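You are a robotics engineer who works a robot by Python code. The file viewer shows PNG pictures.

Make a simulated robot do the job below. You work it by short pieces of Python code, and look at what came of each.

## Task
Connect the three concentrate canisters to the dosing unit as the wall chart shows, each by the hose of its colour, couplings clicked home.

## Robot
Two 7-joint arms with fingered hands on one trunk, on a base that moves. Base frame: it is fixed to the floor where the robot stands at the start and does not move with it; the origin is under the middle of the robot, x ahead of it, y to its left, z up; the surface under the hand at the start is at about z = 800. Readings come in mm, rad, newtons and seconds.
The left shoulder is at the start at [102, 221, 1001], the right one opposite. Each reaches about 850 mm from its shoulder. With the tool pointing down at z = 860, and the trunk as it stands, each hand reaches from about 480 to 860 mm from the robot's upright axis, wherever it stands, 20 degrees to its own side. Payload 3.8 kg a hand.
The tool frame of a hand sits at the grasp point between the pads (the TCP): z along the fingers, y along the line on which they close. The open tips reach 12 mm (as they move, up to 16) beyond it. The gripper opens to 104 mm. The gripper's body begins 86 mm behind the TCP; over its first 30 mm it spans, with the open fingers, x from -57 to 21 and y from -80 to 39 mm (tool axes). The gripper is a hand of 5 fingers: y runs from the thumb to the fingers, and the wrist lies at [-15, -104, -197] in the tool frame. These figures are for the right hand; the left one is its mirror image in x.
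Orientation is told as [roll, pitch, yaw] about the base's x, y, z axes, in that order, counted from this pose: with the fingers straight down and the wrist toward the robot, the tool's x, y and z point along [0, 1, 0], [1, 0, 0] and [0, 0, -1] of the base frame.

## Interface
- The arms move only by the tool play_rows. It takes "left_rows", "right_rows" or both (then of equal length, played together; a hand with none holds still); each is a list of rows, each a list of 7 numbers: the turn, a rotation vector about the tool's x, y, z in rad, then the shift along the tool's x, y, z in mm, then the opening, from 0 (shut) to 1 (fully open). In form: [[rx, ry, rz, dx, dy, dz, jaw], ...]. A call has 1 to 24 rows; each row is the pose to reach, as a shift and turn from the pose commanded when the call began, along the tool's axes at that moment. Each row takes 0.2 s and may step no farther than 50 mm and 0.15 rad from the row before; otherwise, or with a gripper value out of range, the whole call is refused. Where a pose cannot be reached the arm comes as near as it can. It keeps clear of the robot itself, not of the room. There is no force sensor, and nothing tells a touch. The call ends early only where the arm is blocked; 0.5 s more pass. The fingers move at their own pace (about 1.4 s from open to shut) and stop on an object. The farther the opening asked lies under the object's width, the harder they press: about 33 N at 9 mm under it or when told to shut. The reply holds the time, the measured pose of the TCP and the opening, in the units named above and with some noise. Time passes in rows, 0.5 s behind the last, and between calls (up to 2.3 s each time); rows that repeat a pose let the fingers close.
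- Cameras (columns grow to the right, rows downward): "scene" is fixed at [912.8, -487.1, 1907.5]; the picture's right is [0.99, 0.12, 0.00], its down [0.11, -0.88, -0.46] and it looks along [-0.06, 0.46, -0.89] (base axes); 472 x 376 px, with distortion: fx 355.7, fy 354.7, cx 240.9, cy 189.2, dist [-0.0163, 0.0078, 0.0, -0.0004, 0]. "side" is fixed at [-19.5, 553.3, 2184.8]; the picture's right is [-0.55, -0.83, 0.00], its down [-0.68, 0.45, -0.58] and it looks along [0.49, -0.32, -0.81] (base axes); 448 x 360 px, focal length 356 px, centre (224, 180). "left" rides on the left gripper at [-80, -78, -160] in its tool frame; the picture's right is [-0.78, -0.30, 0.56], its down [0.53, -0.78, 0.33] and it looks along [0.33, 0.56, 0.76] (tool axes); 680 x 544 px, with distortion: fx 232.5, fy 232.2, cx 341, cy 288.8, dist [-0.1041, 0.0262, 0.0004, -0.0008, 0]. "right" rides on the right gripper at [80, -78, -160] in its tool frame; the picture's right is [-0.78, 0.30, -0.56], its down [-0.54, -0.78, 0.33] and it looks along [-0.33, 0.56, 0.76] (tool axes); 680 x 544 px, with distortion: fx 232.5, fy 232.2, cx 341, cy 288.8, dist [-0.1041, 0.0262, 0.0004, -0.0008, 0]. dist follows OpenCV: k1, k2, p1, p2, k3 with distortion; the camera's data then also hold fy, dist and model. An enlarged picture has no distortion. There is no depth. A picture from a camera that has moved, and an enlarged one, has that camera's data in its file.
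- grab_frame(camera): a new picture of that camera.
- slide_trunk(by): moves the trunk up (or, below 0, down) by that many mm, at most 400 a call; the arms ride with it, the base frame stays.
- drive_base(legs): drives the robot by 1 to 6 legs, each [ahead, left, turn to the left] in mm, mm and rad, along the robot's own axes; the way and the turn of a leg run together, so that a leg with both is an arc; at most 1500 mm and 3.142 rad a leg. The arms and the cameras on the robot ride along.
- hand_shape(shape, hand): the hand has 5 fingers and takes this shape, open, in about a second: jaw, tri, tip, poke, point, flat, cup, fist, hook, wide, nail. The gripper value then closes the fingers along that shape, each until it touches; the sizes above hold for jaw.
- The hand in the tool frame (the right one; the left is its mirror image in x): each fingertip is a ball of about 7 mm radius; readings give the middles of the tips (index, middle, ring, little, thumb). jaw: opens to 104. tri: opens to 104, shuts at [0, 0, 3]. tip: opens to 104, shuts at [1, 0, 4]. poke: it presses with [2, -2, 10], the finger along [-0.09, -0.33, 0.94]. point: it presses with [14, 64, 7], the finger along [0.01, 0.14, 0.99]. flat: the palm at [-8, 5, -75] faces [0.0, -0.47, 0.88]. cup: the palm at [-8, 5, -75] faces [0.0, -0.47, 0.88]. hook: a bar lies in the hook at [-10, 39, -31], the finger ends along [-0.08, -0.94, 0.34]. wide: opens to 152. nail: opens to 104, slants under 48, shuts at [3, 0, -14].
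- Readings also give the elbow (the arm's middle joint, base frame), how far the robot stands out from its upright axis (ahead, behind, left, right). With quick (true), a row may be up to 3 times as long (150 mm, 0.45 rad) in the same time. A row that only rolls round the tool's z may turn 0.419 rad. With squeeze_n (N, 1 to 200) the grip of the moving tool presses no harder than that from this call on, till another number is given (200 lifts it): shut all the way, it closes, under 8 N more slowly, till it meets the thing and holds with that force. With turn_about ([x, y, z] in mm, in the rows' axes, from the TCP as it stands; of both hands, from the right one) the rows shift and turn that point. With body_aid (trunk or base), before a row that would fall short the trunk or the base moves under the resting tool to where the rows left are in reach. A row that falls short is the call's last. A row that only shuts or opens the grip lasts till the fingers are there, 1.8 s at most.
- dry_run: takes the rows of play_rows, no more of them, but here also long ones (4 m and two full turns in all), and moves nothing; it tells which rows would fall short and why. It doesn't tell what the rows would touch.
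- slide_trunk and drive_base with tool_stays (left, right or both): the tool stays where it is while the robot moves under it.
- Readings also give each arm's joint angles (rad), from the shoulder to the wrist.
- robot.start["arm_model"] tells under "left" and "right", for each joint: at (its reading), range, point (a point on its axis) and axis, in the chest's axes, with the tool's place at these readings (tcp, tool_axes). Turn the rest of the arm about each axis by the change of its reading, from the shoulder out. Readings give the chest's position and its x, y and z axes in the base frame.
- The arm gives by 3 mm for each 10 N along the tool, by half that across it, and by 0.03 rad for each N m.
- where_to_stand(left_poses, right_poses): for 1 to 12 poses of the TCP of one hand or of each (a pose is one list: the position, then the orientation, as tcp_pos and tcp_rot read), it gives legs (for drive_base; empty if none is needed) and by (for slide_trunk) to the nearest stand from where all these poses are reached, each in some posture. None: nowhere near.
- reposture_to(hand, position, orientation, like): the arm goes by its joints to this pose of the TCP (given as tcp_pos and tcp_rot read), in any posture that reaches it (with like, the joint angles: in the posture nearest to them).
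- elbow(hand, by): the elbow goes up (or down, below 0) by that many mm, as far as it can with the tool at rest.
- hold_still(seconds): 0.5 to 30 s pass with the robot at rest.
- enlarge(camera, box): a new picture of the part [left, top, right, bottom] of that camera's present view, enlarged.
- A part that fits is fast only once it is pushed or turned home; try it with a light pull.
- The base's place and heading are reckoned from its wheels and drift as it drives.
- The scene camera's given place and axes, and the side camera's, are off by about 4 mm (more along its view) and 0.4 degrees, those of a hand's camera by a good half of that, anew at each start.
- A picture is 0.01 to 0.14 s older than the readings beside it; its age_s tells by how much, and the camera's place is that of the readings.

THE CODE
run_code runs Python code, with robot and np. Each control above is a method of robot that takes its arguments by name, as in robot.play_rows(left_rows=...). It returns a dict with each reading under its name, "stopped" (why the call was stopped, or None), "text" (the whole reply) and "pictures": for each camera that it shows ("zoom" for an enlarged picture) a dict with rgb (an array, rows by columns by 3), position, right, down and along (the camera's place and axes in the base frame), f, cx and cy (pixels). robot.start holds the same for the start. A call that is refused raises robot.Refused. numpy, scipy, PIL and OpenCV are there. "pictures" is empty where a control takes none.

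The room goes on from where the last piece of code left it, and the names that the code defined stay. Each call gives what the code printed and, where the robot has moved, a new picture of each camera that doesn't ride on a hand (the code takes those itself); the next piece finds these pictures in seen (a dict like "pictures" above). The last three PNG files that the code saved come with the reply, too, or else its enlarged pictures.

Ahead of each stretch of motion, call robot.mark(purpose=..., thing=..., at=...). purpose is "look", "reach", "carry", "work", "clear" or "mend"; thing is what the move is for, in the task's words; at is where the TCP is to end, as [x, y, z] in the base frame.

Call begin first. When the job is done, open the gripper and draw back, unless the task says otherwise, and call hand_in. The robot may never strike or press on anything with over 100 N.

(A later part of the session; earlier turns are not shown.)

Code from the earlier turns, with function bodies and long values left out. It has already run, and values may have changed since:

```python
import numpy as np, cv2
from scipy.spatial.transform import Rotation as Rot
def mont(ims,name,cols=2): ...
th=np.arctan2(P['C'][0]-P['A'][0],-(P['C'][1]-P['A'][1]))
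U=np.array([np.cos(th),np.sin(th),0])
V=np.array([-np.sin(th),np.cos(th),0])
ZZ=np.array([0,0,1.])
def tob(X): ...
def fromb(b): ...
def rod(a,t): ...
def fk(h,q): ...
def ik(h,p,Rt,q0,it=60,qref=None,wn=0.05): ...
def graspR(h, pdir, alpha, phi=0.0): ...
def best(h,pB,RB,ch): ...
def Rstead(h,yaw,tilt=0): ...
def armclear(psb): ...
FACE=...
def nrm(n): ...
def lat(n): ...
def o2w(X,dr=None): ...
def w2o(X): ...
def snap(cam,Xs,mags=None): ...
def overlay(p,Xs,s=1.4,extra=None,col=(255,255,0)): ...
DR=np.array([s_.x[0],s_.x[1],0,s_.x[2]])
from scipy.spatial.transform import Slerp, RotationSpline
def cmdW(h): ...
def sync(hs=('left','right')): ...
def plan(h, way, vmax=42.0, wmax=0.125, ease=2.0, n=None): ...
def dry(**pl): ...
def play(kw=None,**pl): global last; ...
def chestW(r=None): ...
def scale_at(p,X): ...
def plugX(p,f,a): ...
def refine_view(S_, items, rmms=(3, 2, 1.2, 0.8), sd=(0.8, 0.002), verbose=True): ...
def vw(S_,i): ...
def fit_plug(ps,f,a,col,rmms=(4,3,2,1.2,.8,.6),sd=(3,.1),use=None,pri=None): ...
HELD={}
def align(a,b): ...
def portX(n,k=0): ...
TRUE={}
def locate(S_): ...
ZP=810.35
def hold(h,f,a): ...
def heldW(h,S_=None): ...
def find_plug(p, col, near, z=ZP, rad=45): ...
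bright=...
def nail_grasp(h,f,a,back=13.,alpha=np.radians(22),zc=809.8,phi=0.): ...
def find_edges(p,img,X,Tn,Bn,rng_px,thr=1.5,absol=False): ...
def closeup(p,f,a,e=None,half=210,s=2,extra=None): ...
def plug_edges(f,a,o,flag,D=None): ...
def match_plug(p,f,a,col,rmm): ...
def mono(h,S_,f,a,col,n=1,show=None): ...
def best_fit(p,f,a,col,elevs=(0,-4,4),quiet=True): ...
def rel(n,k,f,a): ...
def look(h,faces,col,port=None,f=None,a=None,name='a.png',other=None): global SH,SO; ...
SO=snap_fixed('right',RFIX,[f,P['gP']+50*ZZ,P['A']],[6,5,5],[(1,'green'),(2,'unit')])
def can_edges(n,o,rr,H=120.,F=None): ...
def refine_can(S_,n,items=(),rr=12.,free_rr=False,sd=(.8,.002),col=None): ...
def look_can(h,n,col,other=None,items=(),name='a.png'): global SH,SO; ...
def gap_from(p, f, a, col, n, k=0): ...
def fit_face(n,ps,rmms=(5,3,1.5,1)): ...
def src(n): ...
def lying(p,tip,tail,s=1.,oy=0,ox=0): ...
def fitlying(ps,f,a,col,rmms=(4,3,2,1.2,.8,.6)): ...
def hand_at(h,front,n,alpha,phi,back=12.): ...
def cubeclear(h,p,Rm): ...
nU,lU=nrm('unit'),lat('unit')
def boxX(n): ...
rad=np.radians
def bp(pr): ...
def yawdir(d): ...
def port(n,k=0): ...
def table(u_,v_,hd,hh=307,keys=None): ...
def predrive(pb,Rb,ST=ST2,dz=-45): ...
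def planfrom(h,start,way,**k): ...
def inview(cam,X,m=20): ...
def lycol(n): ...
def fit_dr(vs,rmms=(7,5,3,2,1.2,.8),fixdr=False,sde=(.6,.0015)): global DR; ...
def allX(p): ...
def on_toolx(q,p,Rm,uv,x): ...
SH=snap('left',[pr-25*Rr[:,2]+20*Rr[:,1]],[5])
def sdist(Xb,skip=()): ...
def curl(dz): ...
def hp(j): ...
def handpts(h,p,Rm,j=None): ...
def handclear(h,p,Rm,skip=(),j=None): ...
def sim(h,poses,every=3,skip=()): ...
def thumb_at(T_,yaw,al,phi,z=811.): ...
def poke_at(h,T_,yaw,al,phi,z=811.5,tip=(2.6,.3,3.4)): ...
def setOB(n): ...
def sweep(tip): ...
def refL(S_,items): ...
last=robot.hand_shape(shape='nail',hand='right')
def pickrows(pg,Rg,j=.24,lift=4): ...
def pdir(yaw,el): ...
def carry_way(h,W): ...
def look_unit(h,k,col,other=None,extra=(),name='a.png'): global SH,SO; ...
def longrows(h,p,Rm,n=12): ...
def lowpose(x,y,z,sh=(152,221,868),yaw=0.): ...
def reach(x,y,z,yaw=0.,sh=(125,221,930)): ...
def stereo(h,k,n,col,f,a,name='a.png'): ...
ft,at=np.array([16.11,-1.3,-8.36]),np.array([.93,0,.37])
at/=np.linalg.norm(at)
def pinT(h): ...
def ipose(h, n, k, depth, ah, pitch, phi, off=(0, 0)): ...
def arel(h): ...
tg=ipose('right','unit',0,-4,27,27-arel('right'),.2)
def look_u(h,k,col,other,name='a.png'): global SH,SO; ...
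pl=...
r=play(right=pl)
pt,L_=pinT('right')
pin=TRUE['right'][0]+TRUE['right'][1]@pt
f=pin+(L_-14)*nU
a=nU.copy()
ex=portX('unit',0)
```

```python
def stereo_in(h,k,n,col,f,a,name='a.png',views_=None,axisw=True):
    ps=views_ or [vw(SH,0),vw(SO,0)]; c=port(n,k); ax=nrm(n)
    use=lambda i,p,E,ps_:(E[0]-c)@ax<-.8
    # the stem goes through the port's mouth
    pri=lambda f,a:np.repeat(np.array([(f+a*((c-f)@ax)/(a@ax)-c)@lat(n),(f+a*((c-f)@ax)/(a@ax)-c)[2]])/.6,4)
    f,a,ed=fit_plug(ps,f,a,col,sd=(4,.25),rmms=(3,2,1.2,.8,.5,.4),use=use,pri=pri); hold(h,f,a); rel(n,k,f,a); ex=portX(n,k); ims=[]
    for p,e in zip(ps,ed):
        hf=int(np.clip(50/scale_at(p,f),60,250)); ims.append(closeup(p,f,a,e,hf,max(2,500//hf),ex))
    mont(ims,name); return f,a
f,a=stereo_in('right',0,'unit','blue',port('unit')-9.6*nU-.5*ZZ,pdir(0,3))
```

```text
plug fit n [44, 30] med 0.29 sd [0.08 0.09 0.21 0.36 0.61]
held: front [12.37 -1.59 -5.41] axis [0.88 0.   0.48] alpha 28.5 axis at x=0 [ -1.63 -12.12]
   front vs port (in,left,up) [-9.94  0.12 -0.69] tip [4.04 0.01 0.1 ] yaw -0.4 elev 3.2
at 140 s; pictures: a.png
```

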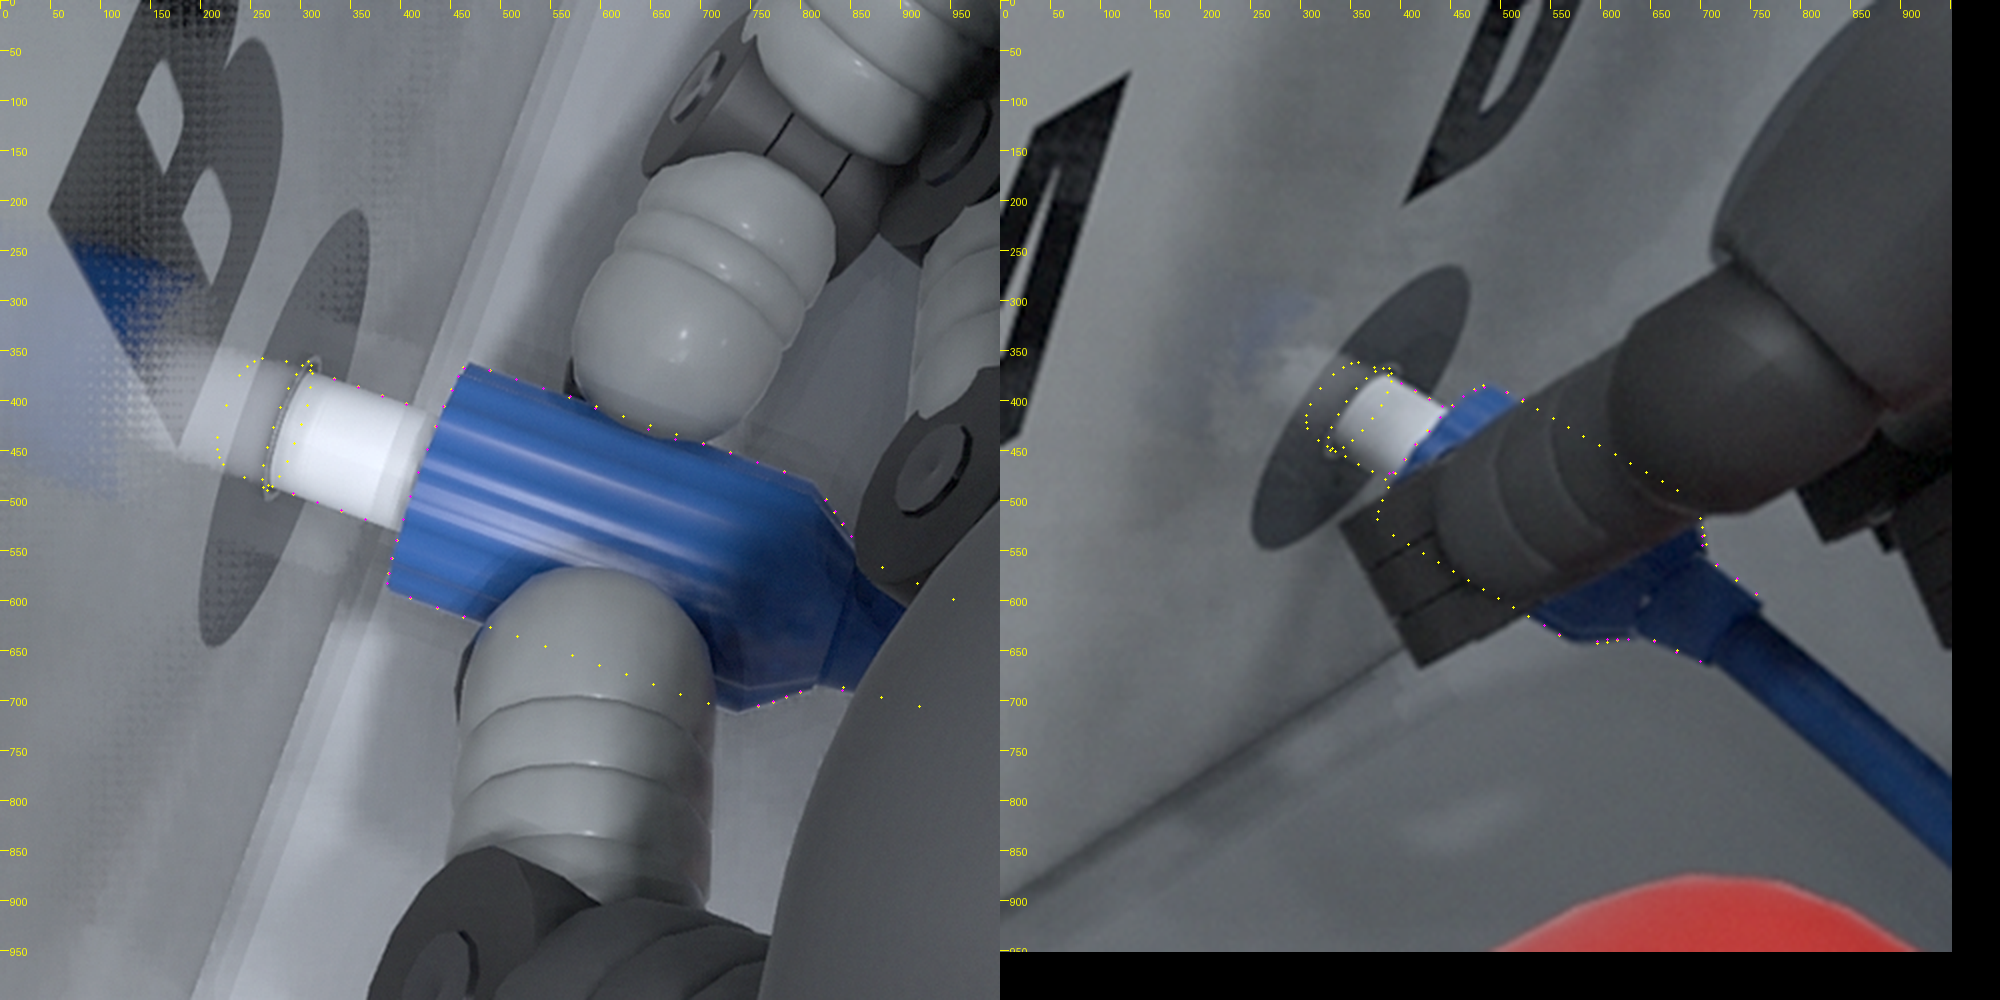

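```python
p0,Rc=cmdW('right')
r=play(dict(squeeze_n=22),right=[(p0+d*nU+dz*ZZ,Rc,0.) for d,dz in((0,.3),(0,.6),(3,.8),(6,.5),(9,0),(11,-.3))]); print(r['right_fingertips'])
f,a=look_u('right',0,'blue','left'); g=(f-port('unit'))@nU
f,a=stereo_in('right',0,'unit','blue',port('unit')+(g-1)*nU,nU.copy())
```

```text
right t 141.7 bench [ 946.95 -571.17  839.37] err [-3.12 -1.92 -0.88] rot err mrad [-0.02  0.98 -0.27] w 9.3 q [0.785, 0.171, -0.984, 1.077, 0.024, -1.382, 2.471] elbow [ 546.92 -659.69 1070.57]
chest [457.1, -205.7, 1275.0] [0.9555, 0.2932, -0.0324] ["right joints allow a turn about the tool's z of: [1.222, -1.92]"]
[[3.0, 10.7, -13.1], [-9.3, -2.0, -58.5], [-24.3, -4.4, -65.1], [-36.6, -6.4, -69.7], [1.1, -13.4, -14.9]]
right view shift [-0.03  2.18 -0.89] mrad [-0.19 -0.78 -1.39] n 113 med px 0.05
right located [ 946.84 -569.52  840.32] vs cmd [-3.22 -0.27  0.08] mrad [-1.24  0.35 -0.27] vs reading [-0.11  1.65  0.96]
if not slipped:   front vs port (in,left,up) [-2.16 -0.14 -0.91] tip [11.82 -0.25 -0.12] yaw -0.4 elev 3.2
left view shift [0.41 1.1  0.39] mrad [0.24 1.28 0.34] n 136 med px 0.07
plug fit n [34, 27] med 0.24 sd [0.08 0.12 0.29 0.41 0.7 ]
held: front [10.81 -1.69 -7.06] axis [ 0.87 -0.02  0.49] alpha 29.6 axis at x=0 [ -1.46 -13.2 ]
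   front vs port (in,left,up) [-4.35 -0.17 -0.32] tip [9.63 0.07 0.26] yaw 1.0 elev 2.4
at 142 s; pictures: scene, side, a.png
```

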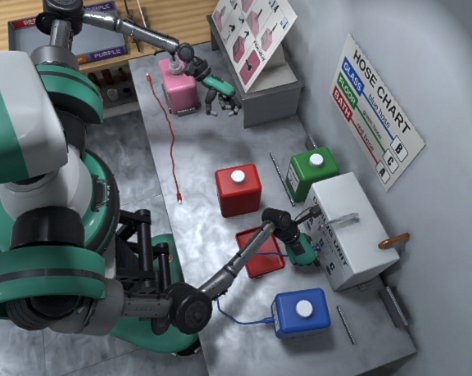

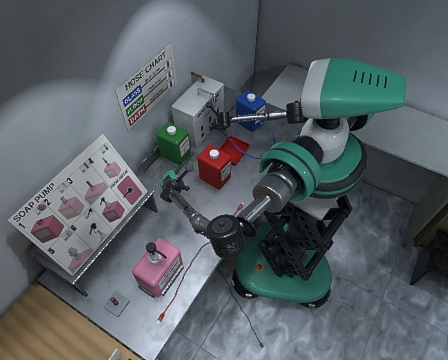

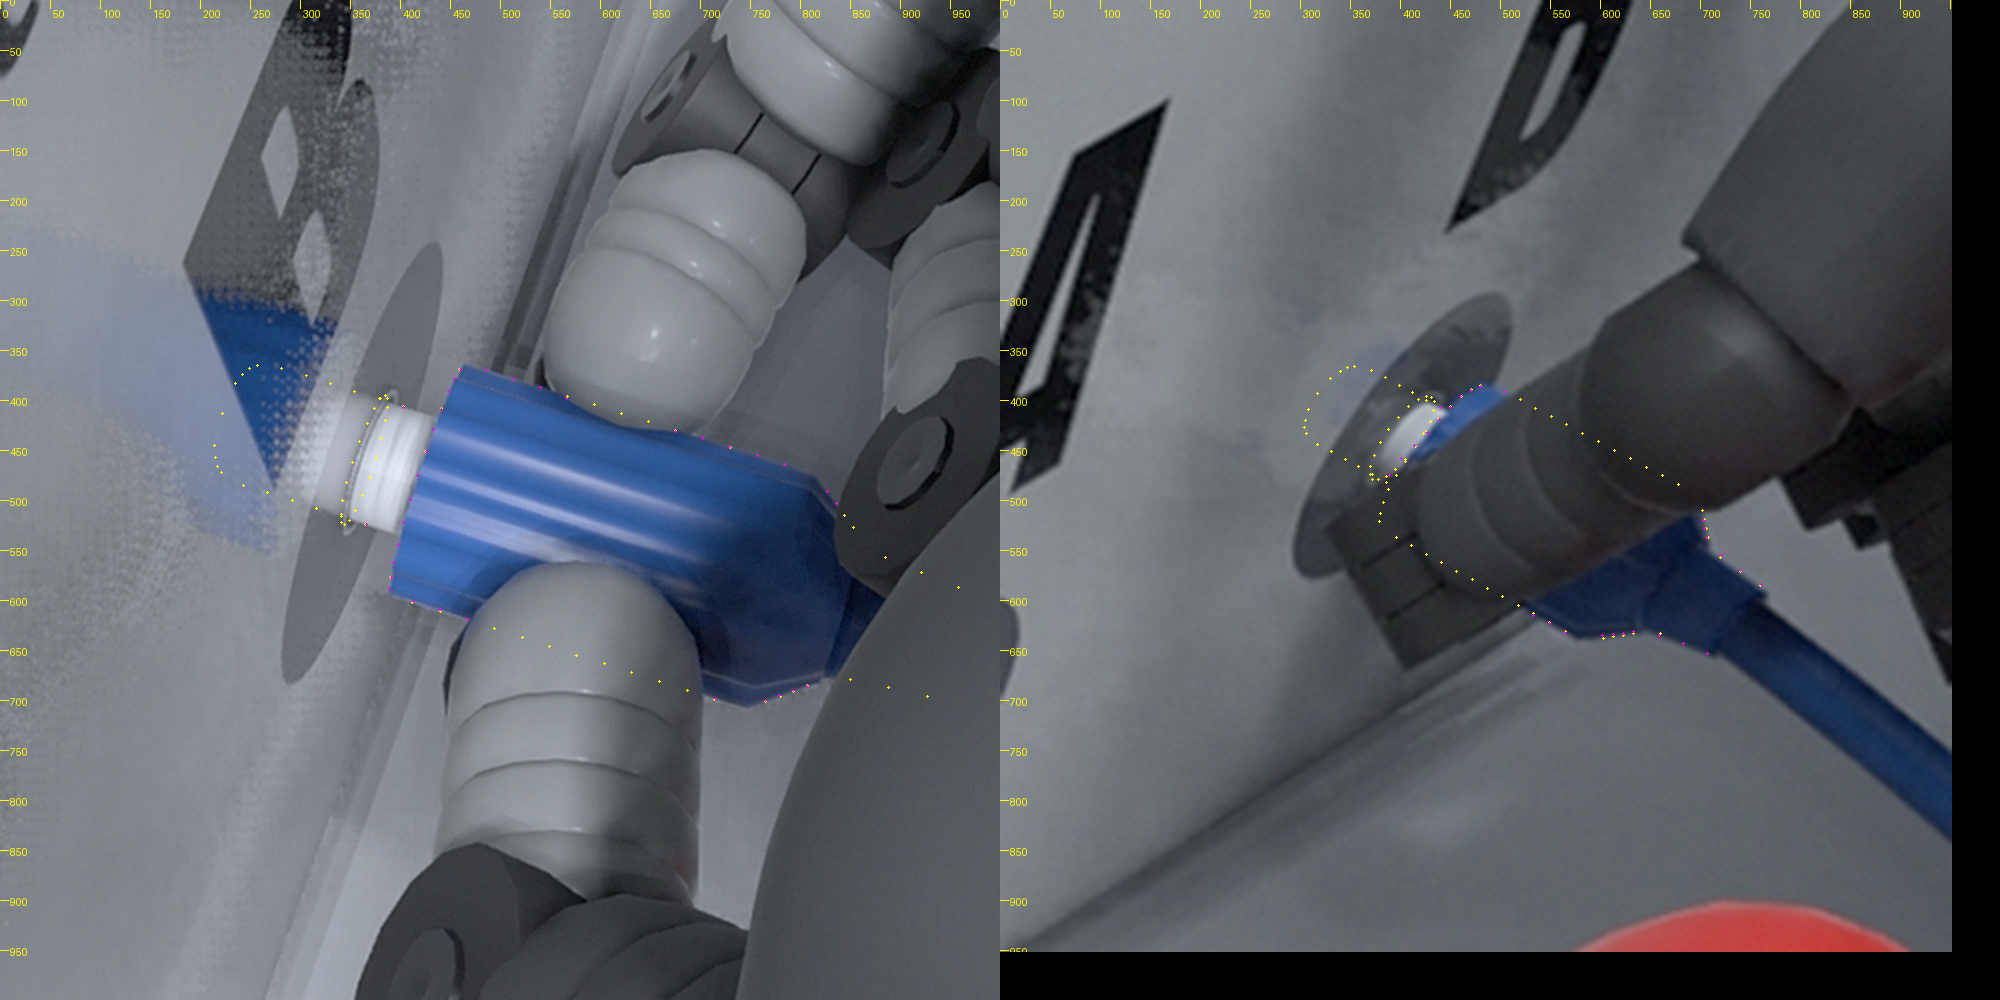

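```python
p0,Rc=cmdW('right')
r=play(dict(squeeze_n=32),right=[(p0+d*nU+dz*ZZ,Rc,0.) for d,dz in((0.2,.2),(3,.3),(6,.3),(8.5,.2))]); print(r['right_fingertips'])
f,a=look_u('right',0,'blue','left'); g=(f-port('unit'))@nU
f,a=stereo_in('right',0,'unit','blue',port('unit')+min(g-1,0)*nU,nU.copy())
```

```text
right t 143.1 bench [ 952.36 -569.91  839.87] err [-2.98 -0.39 -0.66] rot err mrad [ 1.22  0.63 -2.  ] w 8.9 q [0.817, 0.161, -1.014, 1.033, 0.054, -1.365, 2.484] elbow [ 553.62 -657.81 1080.57]
chest [455.8, -205.1, 1275.1] [0.9555, 0.2932, -0.0313] ["right joints allow a turn about the tool's z of: [0.873, -1.92]"]
[[3.0, 10.7, -13.1], [-9.3, -2.0, -58.5], [-24.3, -4.4, -65.1], [-36.6, -6.4, -69.7], [-0.2, -13.5, -15.3]]
right view shift [-0.41  2.51  0.2 ] mrad [-0.39 -0.51 -1.14] n 107 med px 0.07
right located [ 951.87 -569.13  840.54] vs cmd [-3.47  0.39  0.02] mrad [-0.97  0.65 -2.27] vs reading [-0.49  0.78  0.67]
if not slipped:   front vs port (in,left,up) [ 0.68  0.22 -0.11] tip [14.67  0.43  0.46] yaw 0.9 elev 2.3
left view shift [-1.18 -0.47 -0.87] mrad [-0.86  1.54 -0.59] n 132 med px 0.09
plug fit n [20, 17] med 0.23 sd [0.2  0.21 0.53 0.71 1.24]
held: front [10.14 -1.41 -7.53] axis [ 0.86 -0.01  0.51] alpha 30.5 axis at x=0 [ -1.27 -13.51]
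   front vs port (in,left,up) [-0.13 -0.07 -0.11] tip [13.87  0.09  0.21] yaw 0.7 elev 1.3
at 143 s; pictures: scene, side, a.png
```

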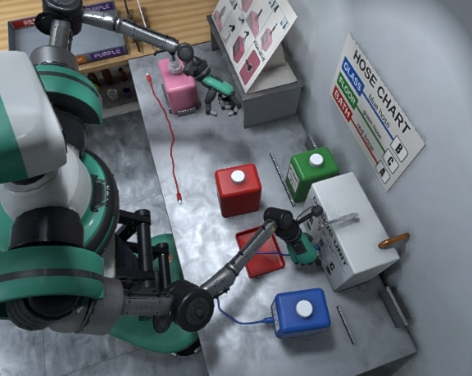

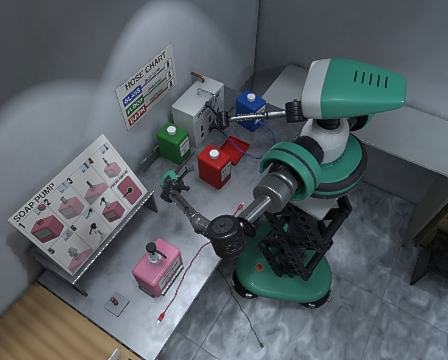

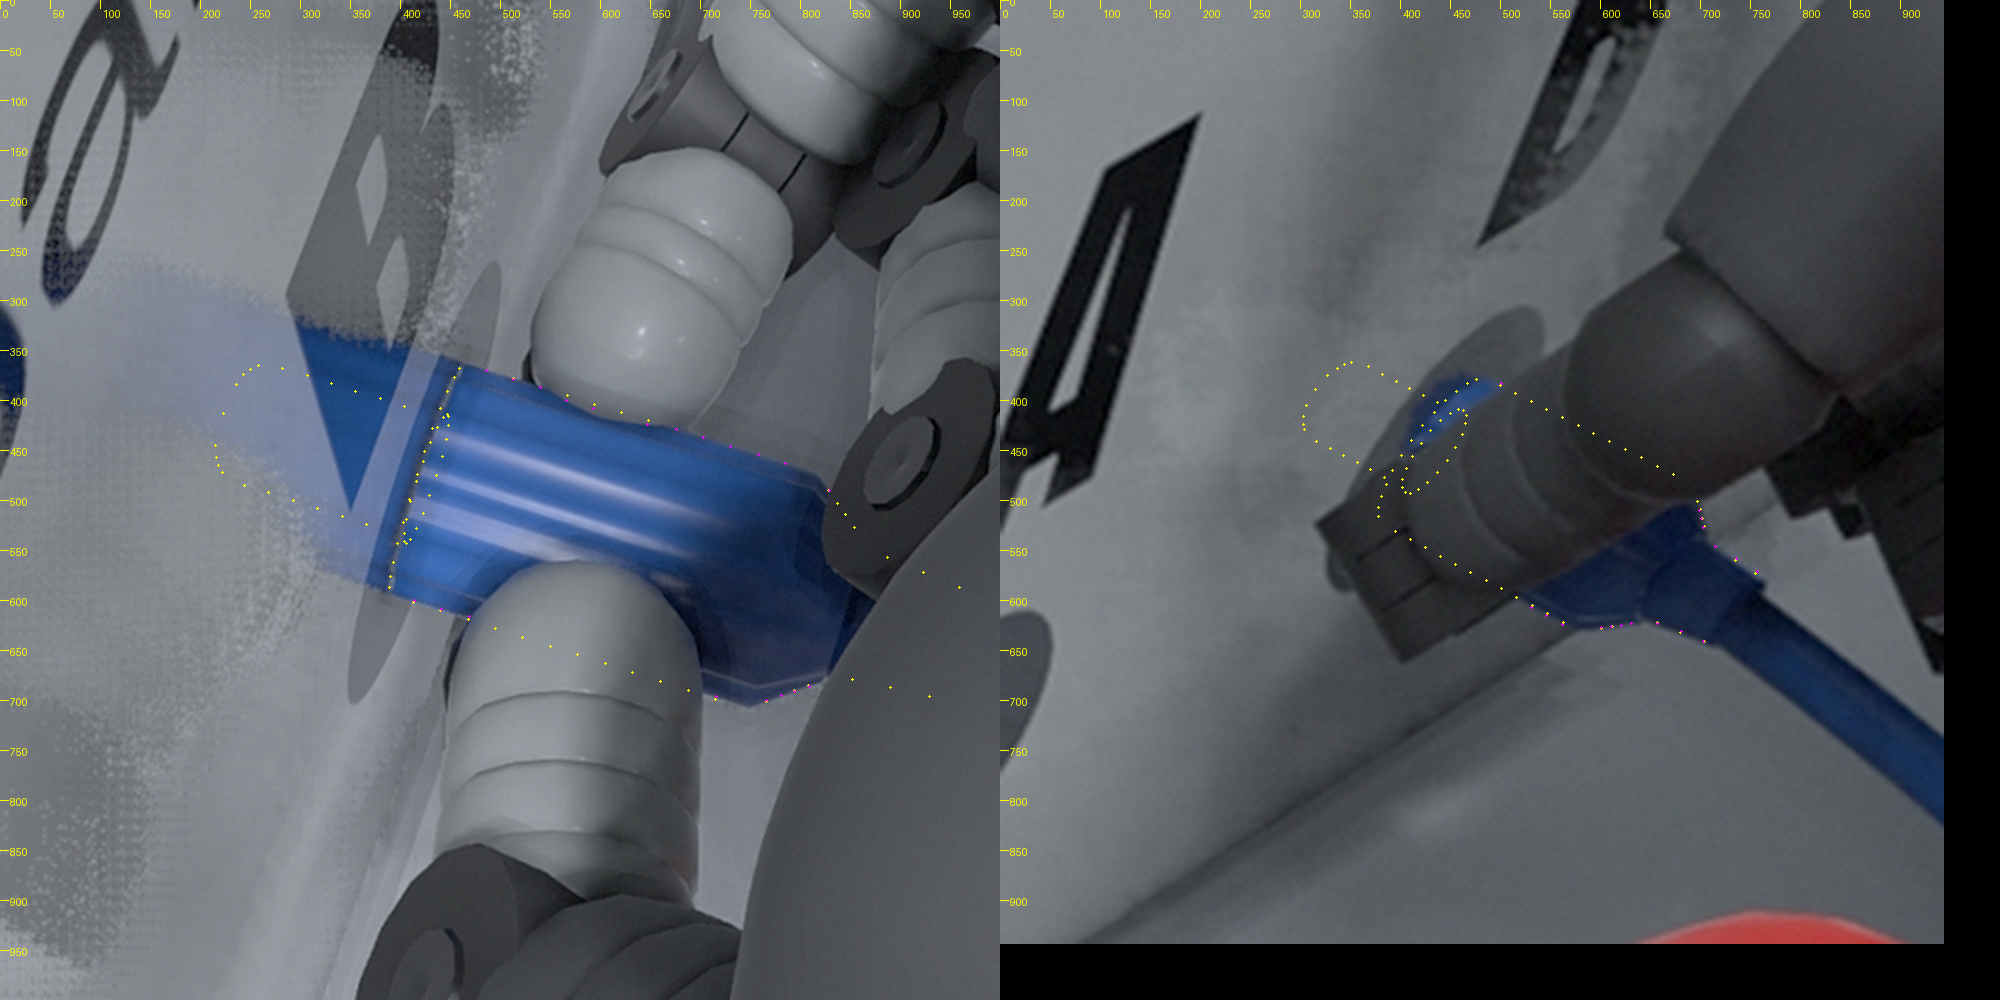

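```python
p0,Rc=cmdW('right')
robot.mark(purpose='work',thing='light pull on the blue coupling at port B',at=[float(a_) for a_ in w2o(p0-5*nU)])
r=play(right=[(p0-d*nU,Rc,0.) for d in(5,10,14)]); print(r['right_fingertips'])
f,a=look_u('right',0,'blue','left')
f,a=stereo_in('right',0,'unit','blue',port('unit')-.4*nU,nU.copy())
```

```text
right t 144.1 bench [ 950.21 -571.01  839.97] err [12.34 -1.87 -0.57] rot err mrad [ 3.23 -5.9   2.09] w 6.3 q [0.799, 0.183, -1.009, 1.086, 0.045, -1.382, 2.487] elbow [ 548.14 -661.35 1074.37]
chest [461.5, -204.1, 1274.0] [0.9553, 0.2937, -0.035] ["right joints allow a turn about the tool's z of: [1.396, -1.92]"]
[[3.1, 11.6, -11.4], [-10.0, -1.6, -58.9], [-24.3, -4.4, -65.1], [-36.6, -6.4, -69.7], [1.8, -13.2, -14.8]]
right view shift [0.36 1.26 0.2 ] mrad [-0.45 -0.12  0.38] n 110 med px 0.05
right located [ 950.   -569.03  841.01] vs cmd [12.13  0.11  0.47] mrad [ 1.99 -3.29  3.99] vs reading [-0.21  1.99  1.04]
if not slipped:   front vs port (in,left,up) [-2.04  0.03  0.37] tip [11.96  0.24  0.74] yaw 0.9 elev 1.5
left view shift [-0.07  0.63  0.02] mrad [-0.94  0.54  0.38] n 135 med px 0.08
plug fit n [20, 17] med 0.35 sd [0.17 0.19 0.46 0.64 1.1 ]
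held: front [11.5 -1.2 -6.2] axis [0.85 0.   0.52] alpha 31.4 axis at x=0 [ -1.21 -13.22]
   front vs port (in,left,up) [-0.18 -0.08 -0.08] tip [13.82  0.01  0.04] yaw 0.4 elev 0.5
at 144 s; pictures: scene, side, a.png
```

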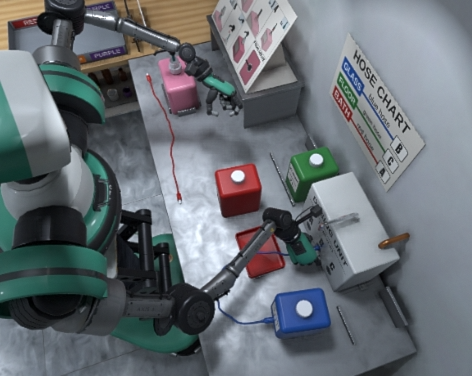

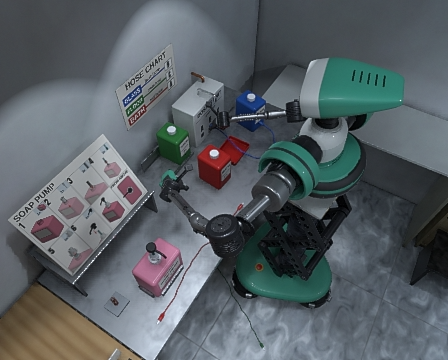

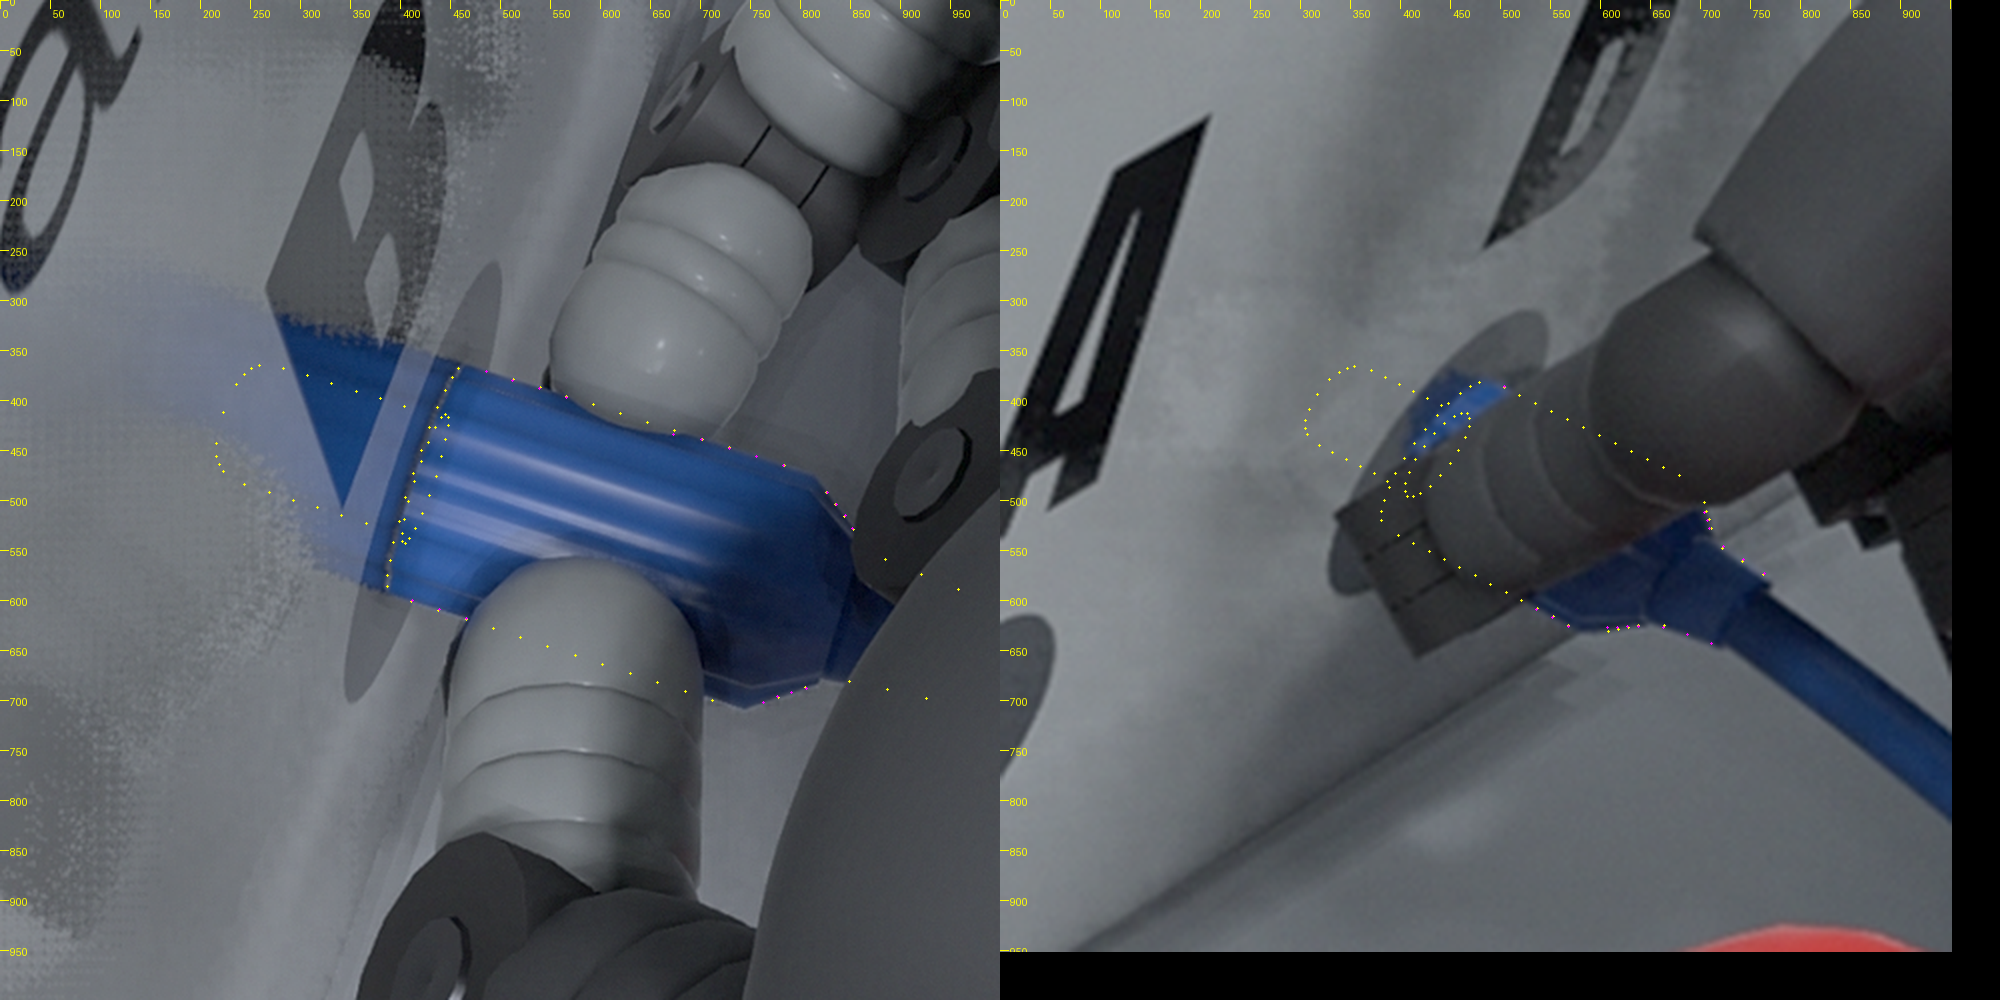

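```python
def chest_L(ub,vb,hd,L):
    pt=.539*(1-L/456)**2+.002; Rz=rod(ZZ,hd); return np.array([ub,vb,929+L-286*(1-np.cos(pt))])+Rz@[-28+286*np.sin(pt),0,0],Rz@rod(np.array([0,1.,0]),pt)
SL=snap('left',[fromb([590,-240,810]),FACE['unit'][0],FACE['green'][0]+55*ZZ],[6,5,3.5]); SS=snap('scene',[fromb([590,-240,810]),fromb([600,340,810])],[6,6]); refine_view(SL,[(1,'unit'),(2,'green')])
sc,f,a=find_plug(vw(SS,0),'red',fromb([590,-252,810]),rad=25); print(tob(f),tob(a))
LY={'redR':fitlying([vw(SS,0),vw(SL,0)],f,a,'red')}
mont([overlay(bright(vw(S_,0),1.3),plugX(vw(S_,0),*LY['redR']),s) for S_,s in((SL,1.1),(SS,1.58))],'a.png')
TG={}
TG['lPickR']=('left',nail_grasp('left',*LY['redR'],16,rad(25)))
for ph in(.3,.45,.6): TG['lA%.2f'%ph]=('left',hand_at('left',port('unit',1)+9*nU,nU,rad(32),ph))
TG['rPickR']=('right',nail_grasp('right',fromb([618,-115,ZP]),yawdir(100),16,rad(25)))
for ph in(.3,.6): TG['rRed%.1f'%ph]=('right',hand_at('right',port('red')+6*nU,nrm('red'),rad(24),ph))
TG['lSteady']=('left',(FACE['red'][0]+78*nrm('red')+98*ZZ,Rstead('left',FACE['red'][1]-np.pi/2)))
def table(u_,v_,hd,L,keys=None):
    ch=chest_L(u_,v_,hd,L); out=[]
    for k,(h,pr) in TG.items():
        if keys and k not in keys: continue
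        b=best(h,*bp(pr),ch); out.append('%s:%s'%(k,'--' if b is None else '%.1f'%b[0]))
    print((u_,v_,hd,L),' '.join(out))
x,y,h0=last['robot x, y, heading']; print(tob(o2w([x,y,0])),h0+DR[3]-th)
for st_ in[(350,-384,-.133,346),(350,-384,-.133,310),(350,-384,-.3,346),(350,-384,-.4,346),(370,-410,-.25,346),(360,-420,-.2,346),(370,-420,-.3,346),(360,-440,-.15,346),(380,-400,-.2,346)]: table(*st_)
```

```text
left view shift [-0.08  0.55  0.01] mrad [-0.98  0.43  0.27] n 134 med px 0.08
[ 587.96 -258.77  810.35] [-0.17 -0.99  0.  ]
plug fit n [63, 69] med 0.40 sd [0.07 0.2  0.29 0.23 0.35]
    red front [ 590.02 -259.17  810.35] yaw -94.3
[ 350.14 -386.72   -0.13] -0.13361401619518914
(350, -384, -0.133, 346) lPickR:0.9 lA0.30:-- lA0.45:-0.3 lA0.60:0.6 rPickR:1.0 rRed0.3:0.5 rRed0.6:0.9 lSteady:2.4
(350, -384, -0.133, 310) lPickR:0.4 lA0.30:-0.2 lA0.45:0.6 lA0.60:0.5 rPickR:1.0 rRed0.3:0.3 rRed0.6:0.8 lSteady:2.2
(350, -384, -0.3, 346) lPickR:0.8 lA0.30:0.5 lA0.45:0.9 lA0.60:0.7 rPickR:0.7 rRed0.3:0.5 rRed0.6:0.9 lSteady:1.9
(350, -384, -0.4, 346) lPickR:0.7 lA0.30:0.8 lA0.45:0.7 lA0.60:0.7 rPickR:0.5 rRed0.3:0.3 rRed0.6:0.8 lSteady:1.7
(370, -410, -0.25, 346) lPickR:0.8 lA0.30:0.8 lA0.45:0.6 lA0.60:0.7 rPickR:0.5 rRed0.3:0.4 rRed0.6:0.7 lSteady:1.8
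(360, -420, -0.2, 346) lPickR:0.8 lA0.30:0.8 lA0.45:0.8 lA0.60:0.7 rPickR:0.4 rRed0.3:0.3 rRed0.6:0.7 lSteady:2.0
(370, -420, -0.3, 346) lPickR:0.8 lA0.30:0.7 lA0.45:0.6 lA0.60:0.7 rPickR:0.3 rRed0.3:0.2 rRed0.6:0.6 lSteady:1.6
(360, -440, -0.15, 346) lPickR:0.9 lA0.30:0.8 lA0.45:0.8 lA0.60:0.8 rPickR:0.3 rRed0.3:0.2 rRed0.6:0.5 lSteady:2.2
(380, -400, -0.2, 346) lPickR:0.8 lA0.30:0.7 lA0.45:0.6 lA0.60:0.6 rPickR:0.7 rRed0.3:0.4 rRed0.6:0.9 lSteady:1.8
at 144 s; pictures: a.png
```

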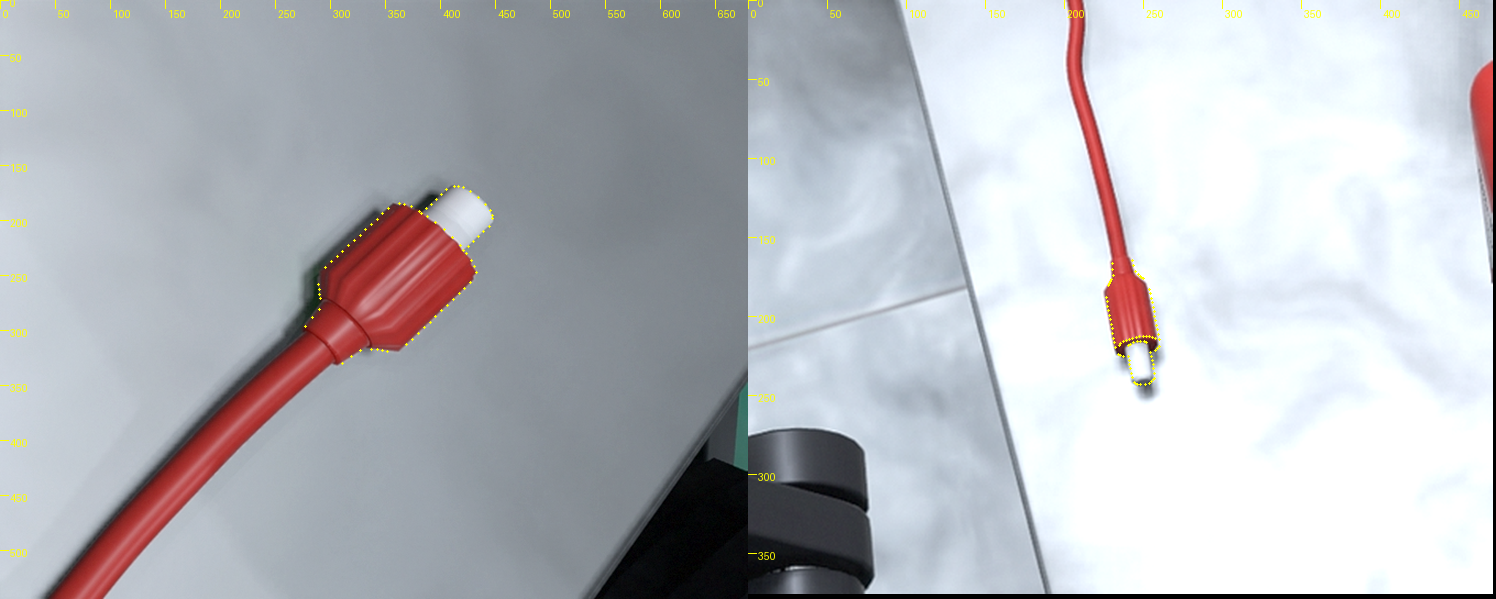

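```python
for k in('lPickR','lA0.60'):
    h,pr=TG[k]; b=best(h,*bp(pr),chest_L(350,-386.7,-.1336,346)); print(k,b[0],b[1],b[2],b[3][3].round(),b[3][5].round())
pr0,Rr0=cmdW('right'); sync(['left']); pl0,Rl0=cmdW('left')
pRp,RRp=fromb([740,-655,1035]),graspR('right',yawdir(88),rad(25))
sr=Slerp([0,1],Rot.from_matrix([Rr0,RRp]))
hr=[(pr0+3*nU,Rr0,0.),(pr0+3*nU,Rr0,.28)]
R1=planfrom('right',hr[-1],[(pr0-3*nU-30*Rr0[:,2],Rr0,.28),(fromb([870,-570,935]),sr(.12).as_matrix(),.28),(fromb([800,-600,1020]),sr(.55).as_matrix(),.28),(pRp,RRp,.28)],n=17)
f,a=LY['redR']; pg,Rg=nail_grasp('left',f,a,16.5,rad(25)); sl=Slerp([0,1],Rot.from_matrix([Rl0,Rg]))
L_=plan('left',[(fromb([680,-170,950]),sl(.5).as_matrix(),.26),(pg+70*ZZ+15*U,Rg,.24),(pg+17*ZZ,Rg,.24)],n=19)
sim('right',R1,3,('bench',)); sim('left',L_,2,('bench',)); r=dry(left=L_,right=hr+R1)
```

```text
lPickR 0.8584453952473655 [-0.89  0.79 -0.17  2.26  0.02 -0.43  1.06] (np.float64(88.39260395934244), 'bench') [ 279.   51. 1124.] [ 495. -143.  968.]
lA0.60 0.6740651831423521 [ 0.84 -0.2  -0.79  0.72  0.02 -1.25  2.78] (np.float64(40.59892887547642), 'red') [ 606. -277. 1094.] [ 842. -498. 1032.]
0 [ 947. -571.  848.] j0.28 e0.0 q [ 0.79  0.2  -1.01  1.14  0.05 -1.41  2.48] lim0.52 elb [ 549. -668. 1073.] arm 47 spout hand (8, 'unit', 2)
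3 [ 876. -570.  928.] j0.28 e0.0 q [ 0.7   0.47 -0.98  1.73  0.12 -1.65  2.37] lim0.36 elb [ 509. -740. 1070.] arm 102 spout hand (59, 'blue', 3)
6 [ 832. -580.  987.] j0.28 e0.0 q [ 0.69  0.74 -0.93  2.08  0.28 -1.57  2.12] lim0.43 elb [ 474. -805. 1100.] arm 150 blue hand (57, 'blue', 11)
9 [ 800. -600. 1020.] j0.28 e0.0 q [ 0.67  1.02 -0.84  2.25  0.52 -1.31  1.83] lim0.26 elb [ 428. -858. 1147.] arm 164 blue hand (64, 'blue', 11)
12 [ 768. -624. 1031.] j0.28 e0.0 q [ 0.63  1.31 -0.79  2.29  0.82 -0.95  1.46] lim0.22 elb [ 378. -890. 1205.] arm 172 blue hand (67, 'bluecap', 11)
15 [ 742. -652. 1035.] j0.28 e0.0 q [ 0.63  1.5  -0.79  2.24  1.26 -0.7   0.88] lim0.28 elb [ 345. -899. 1251.] arm 177 blue hand (66, 'bluecap', 9)
16 [ 740. -655. 1035.] j0.28 e0.0 q [ 0.63  1.52 -0.79  2.23  1.31 -0.69  0.81] lim0.29 elb [ 343. -899. 1254.] arm 177 blue hand (66, 'bluecap', 9)
0 [ 794. -121.  998.] j0.30 e0.0 q [ 0.63  1.7  -0.99  1.98  2.19 -0.51 -0.16] lim0.54 elb [ 446.  121. 1293.] arm 96 shelf hand (46, 'shelf', 15)
2 [ 762. -131.  989.] j0.29 e0.0 q [ 0.59  1.8  -1.04  2.11  2.18 -0.38 -0.13] lim0.40 elb [ 431.  121. 1315.] arm 131 shelf hand (81, 'shelf', 15)
4 [ 728. -144.  976.] j0.28 e0.0 q [ 0.51  1.88 -1.07  2.25  2.09 -0.22 -0.04] lim0.26 elb [ 422.  118. 1336.] arm 157 soap hand (120, 'shelf', 15)
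6 [ 696. -160.  960.] j0.27 e0.0 q [ 0.09  2.01 -0.83  2.36  1.92  0.07  0.18] lim0.15 elb [ 452.  101. 1378.] arm 164 soap hand (102, 'red', 2)
8 [ 668. -180.  941.] j0.26 e0.0 q [-0.3   2.14 -0.63  2.45  2.17  0.37 -0.  ] lim0.06 elb [ 503.   77. 1399.] arm 179 soap hand (84, 'red', 2)
10 [ 646. -206.  922.] j0.25 e0.0 q [-0.54  2.12 -0.48  2.51  2.38  0.56 -0.22] lim0.00 elb [ 532.   73. 1377.] arm 187 red hand (69, 'red', 3)
11 [ 636. -219.  911.] j0.25 e3.5 q [-0.67  2.08 -0.38  2.51  2.46  0.63 -0.32] lim0.00 elb [ 542.   76. 1355.] arm 179 red hand (62, 'red', 3)
12 [ 626. -231.  899.] j0.25 e4.5 q [-0.83  2.03 -0.25  2.51  2.52  0.7  -0.42] lim0.00 elb [ 547.   81. 1330.] arm 174 red hand (58, 'red', 3)
14 [ 608. -247.  869.] j0.24 e7.9 q [-1.15  1.86 -0.    2.5   2.58  0.78 -0.64] lim0.00 elb [ 526.   98. 1277.] arm 165 bench hand (62, 'red', 3)
16 [ 595. -247.  832.] j0.24 e0.0 q [-0.72  1.28 -0.43  2.38  2.72  0.58 -1.26] lim0.13 elb [ 392.  112. 1185.] arm 124 bench hand (73, 'red', 3)
18 [ 591. -247.  813.] j0.24 e0.0 q [-0.7   1.21 -0.47  2.32  2.69  0.55 -1.29] lim0.17 elb [ 379.  106. 1169.] arm 105 bench hand (77, 'red', 3)
dry: [19, 19] left hand would fall short: row 12, 13 (row 12: joint 4 at its end (1 is at the shoulder); short by 10.0 mm and 0.017 rad; another posture of the arm reaches the last pose; with body_aid the robot looks for a place from which the rows are in reach)
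left fingertips at the last pose, as now bent (base frame): [[659.0, 37.0, 827.0], [625.0, 51.0, 853.0], [616.0, 67.0, 854.0], [610.0, 79.0, 855.0], [615.0, 22.0, 829.0]]
right fingertips at the last pose, as now bent (base frame): [[953.0, -285.0, 1047.0], [953.0, -318.0, 1084.0], [958.0, -335.0, 1083.0], [961.0, -348.0, 1082.0], [932.0, -296.0, 1049.0]]
at 144 s; pictures: scene, side
```

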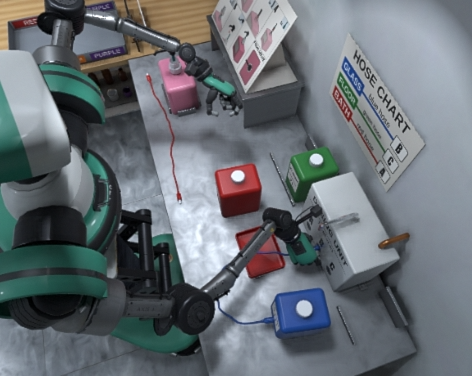

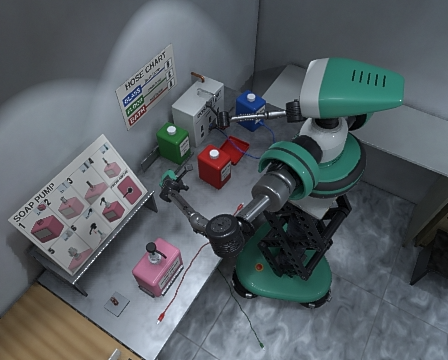

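```python
L_=plan('left',[(fromb([770,-135,900]),sl(.5).as_matrix(),.26),(fromb([680,-185,848]),sl(.9).as_matrix(),.24),(pg+32*ZZ+14*U+5*V,Rg,.24),(pg+17*ZZ,Rg,.24)],n=19)
sim('left',L_,2,('bench',)); r=dry(left=L_,right=hr+R1)
def jsim(h,q1,n=12,skip=()):
    cp,ca=chestW(); q0=np.array(last[h+'_joint angles'])
    for t in np.linspace(0,1,n):
        x,Rm,ps,ax=fk(h,q0+t*(q1-q0)); p=cp+ca@x; psb=tob(ps@ca.T+cp); print('%.1f'%t,tob(p).round(),'z',tob(ca@Rm[:,2]),'elb',psb[3].round(),'arm',armclear(psb),handclear(h,p,ca@Rm,skip))
cp,ca=chestW(); q1,e,ps=ik('left',ca.T@(pg+60*ZZ+10*U-cp),ca.T@Rg,np.array([-.8,.6,-.3,2.3,-.1,-.6,1.1])); print(q1,e); jsim('left',q1)
```

```text
0 [ 798. -120.  994.] j0.30 e0.0 q [ 0.62  1.68 -0.99  1.96  2.18 -0.52 -0.16] lim0.56 elb [ 449.  121. 1288.] arm 92 shelf hand (42, 'shelf', 15)
2 [ 794. -122.  960.] j0.29 e0.0 q [ 0.58  1.65 -1.03  1.96  2.12 -0.42 -0.13] lim0.56 elb [ 454.  121. 1279.] arm 101 shelf hand (49, 'shelf', 15)
4 [ 782. -129.  922.] j0.27 e0.0 q [ 0.51  1.62 -1.07  1.98  1.96 -0.29 -0.02] lim0.54 elb [ 457.  120. 1269.] arm 114 soap hand (65, 'shelf', 15)
6 [ 761. -140.  890.] j0.26 e0.0 q [ 0.43  1.6  -1.1   2.03  1.48 -0.16  0.44] lim0.49 elb [ 459.  120. 1262.] arm 112 soap hand (91, 'shelf', 15)
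8 [ 731. -156.  869.] j0.25 e0.0 q [ 0.47  1.6  -1.25  2.11  0.42 -0.15  1.47] lim0.41 elb [ 456.  120. 1259.] arm 122 soap hand (110, 'red', 2)
10 [ 698. -174.  855.] j0.24 e0.0 q [ 0.5   1.59 -1.39  2.19 -0.17 -0.26  2.02] lim0.32 elb [ 455.  120. 1254.] arm 143 soap hand (90, 'red', 2)
12 [ 666. -195.  844.] j0.24 e0.0 q [ 0.46  1.56 -1.45  2.26 -0.37 -0.4   2.18] lim0.25 elb [ 456.  119. 1245.] arm 136 bench hand (73, 'red', 2)
14 [ 636. -221.  838.] j0.24 e0.0 q [ 0.42  1.51 -1.49  2.33 -0.46 -0.54  2.2 ] lim0.19 elb [ 459.  117. 1230.] arm 130 bench hand (62, 'red', 3)
16 [ 604. -242.  827.] j0.24 e0.0 q [ 0.36  1.44 -1.54  2.35 -0.56 -0.66  2.23] lim0.16 elb [ 461.  112. 1209.] arm 119 bench hand (68, 'red', 3)
18 [ 591. -247.  813.] j0.24 e0.0 q [ 0.32  1.39 -1.56  2.32 -0.63 -0.69  2.27] lim0.19 elb [ 461.  109. 1196.] arm 105 bench hand (77, 'red', 3)
dry: [19, 19] every row is in reach
left fingertips at the last pose, as now bent (base frame): [[659.0, 37.0, 827.0], [625.0, 51.0, 853.0], [616.0, 67.0, 854.0], [610.0, 79.0, 855.0], [615.0, 22.0, 829.0]]
right fingertips at the last pose, as now bent (base frame): [[953.0, -285.0, 1047.0], [953.0, -318.0, 1084.0], [958.0, -335.0, 1083.0], [961.0, -348.0, 1082.0], [932.0, -296.0, 1049.0]]
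[-0.99  0.89 -0.03  2.46  0.08 -0.55  1.12] 5.707452039675156e-05
0.0 [ 799. -119. 1000.] z [-0.16 -0.48 -0.86] elb [ 448.  121. 1290.] arm (np.float64(91.20193958120933), 'shelf') (41, 'shelf', 15)
0.1 [ 772. -150.  961.] z [-0.24 -0.43 -0.87] elb [ 460.  120. 1272.] arm (np.float64(103.47905960010715), 'shelf') (77, 'shelf', 15)
0.2 [ 744. -179.  929.] z [-0.3  -0.39 -0.87] elb [ 468.  117. 1251.] arm (np.float64(126.12608099910375), 'shelf') (76, 'red', 2)
0.3 [ 716. -206.  902.] z [-0.33 -0.37 -0.87] elb [ 468.  114. 1228.] arm (np.float64(125.8543241030275), 'pump') (45, 'red', 2)
0.4 [ 690. -230.  882.] z [-0.35 -0.36 -0.87] elb [ 463.  111. 1206.] arm (np.float64(119.86050032631147), 'red') (19, 'red', 2)
0.5 [ 667. -250.  868.] z [-0.34 -0.37 -0.86] elb [ 451.  108. 1184.] arm (np.float64(105.54610679071541), 'red') (0, 'red', 3)
0.5 [ 648. -266.  858.] z [-0.32 -0.39 -0.86] elb [ 433.  104. 1166.] arm (np.float64(102.2748656382301), 'red') (4, 'red', 3)
0.6 [ 632. -277.  853.] z [-0.29 -0.41 -0.87] elb [ 411.   99. 1152.] arm (np.float64(108.08757020314644), 'red') (18, 'red', 3)
0.7 [ 621. -281.  851.] z [-0.24 -0.43 -0.87] elb [ 384.   94. 1142.] arm (np.float64(120.18470264581259), 'red') (30, 'red', 3)
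0.8 [ 613. -278.  851.] z [-0.18 -0.45 -0.88] elb [ 354.   89. 1139.] arm (np.float64(136.29245388084647), 'red') (40, 'red', 3)
0.9 [ 607. -266.  853.] z [-0.11 -0.44 -0.89] elb [ 323.   83. 1142.] arm (np.float64(143.73805767705187), 'bench') (50, 'red', 3)
1.0 [ 601. -247.  856.] z [-0.03 -0.42 -0.91] elb [ 291.   75. 1152.] arm (np.float64(148.02242297397925), 'bench') (61, 'bench', 0)
at 144 s; pictures: scene, side
```

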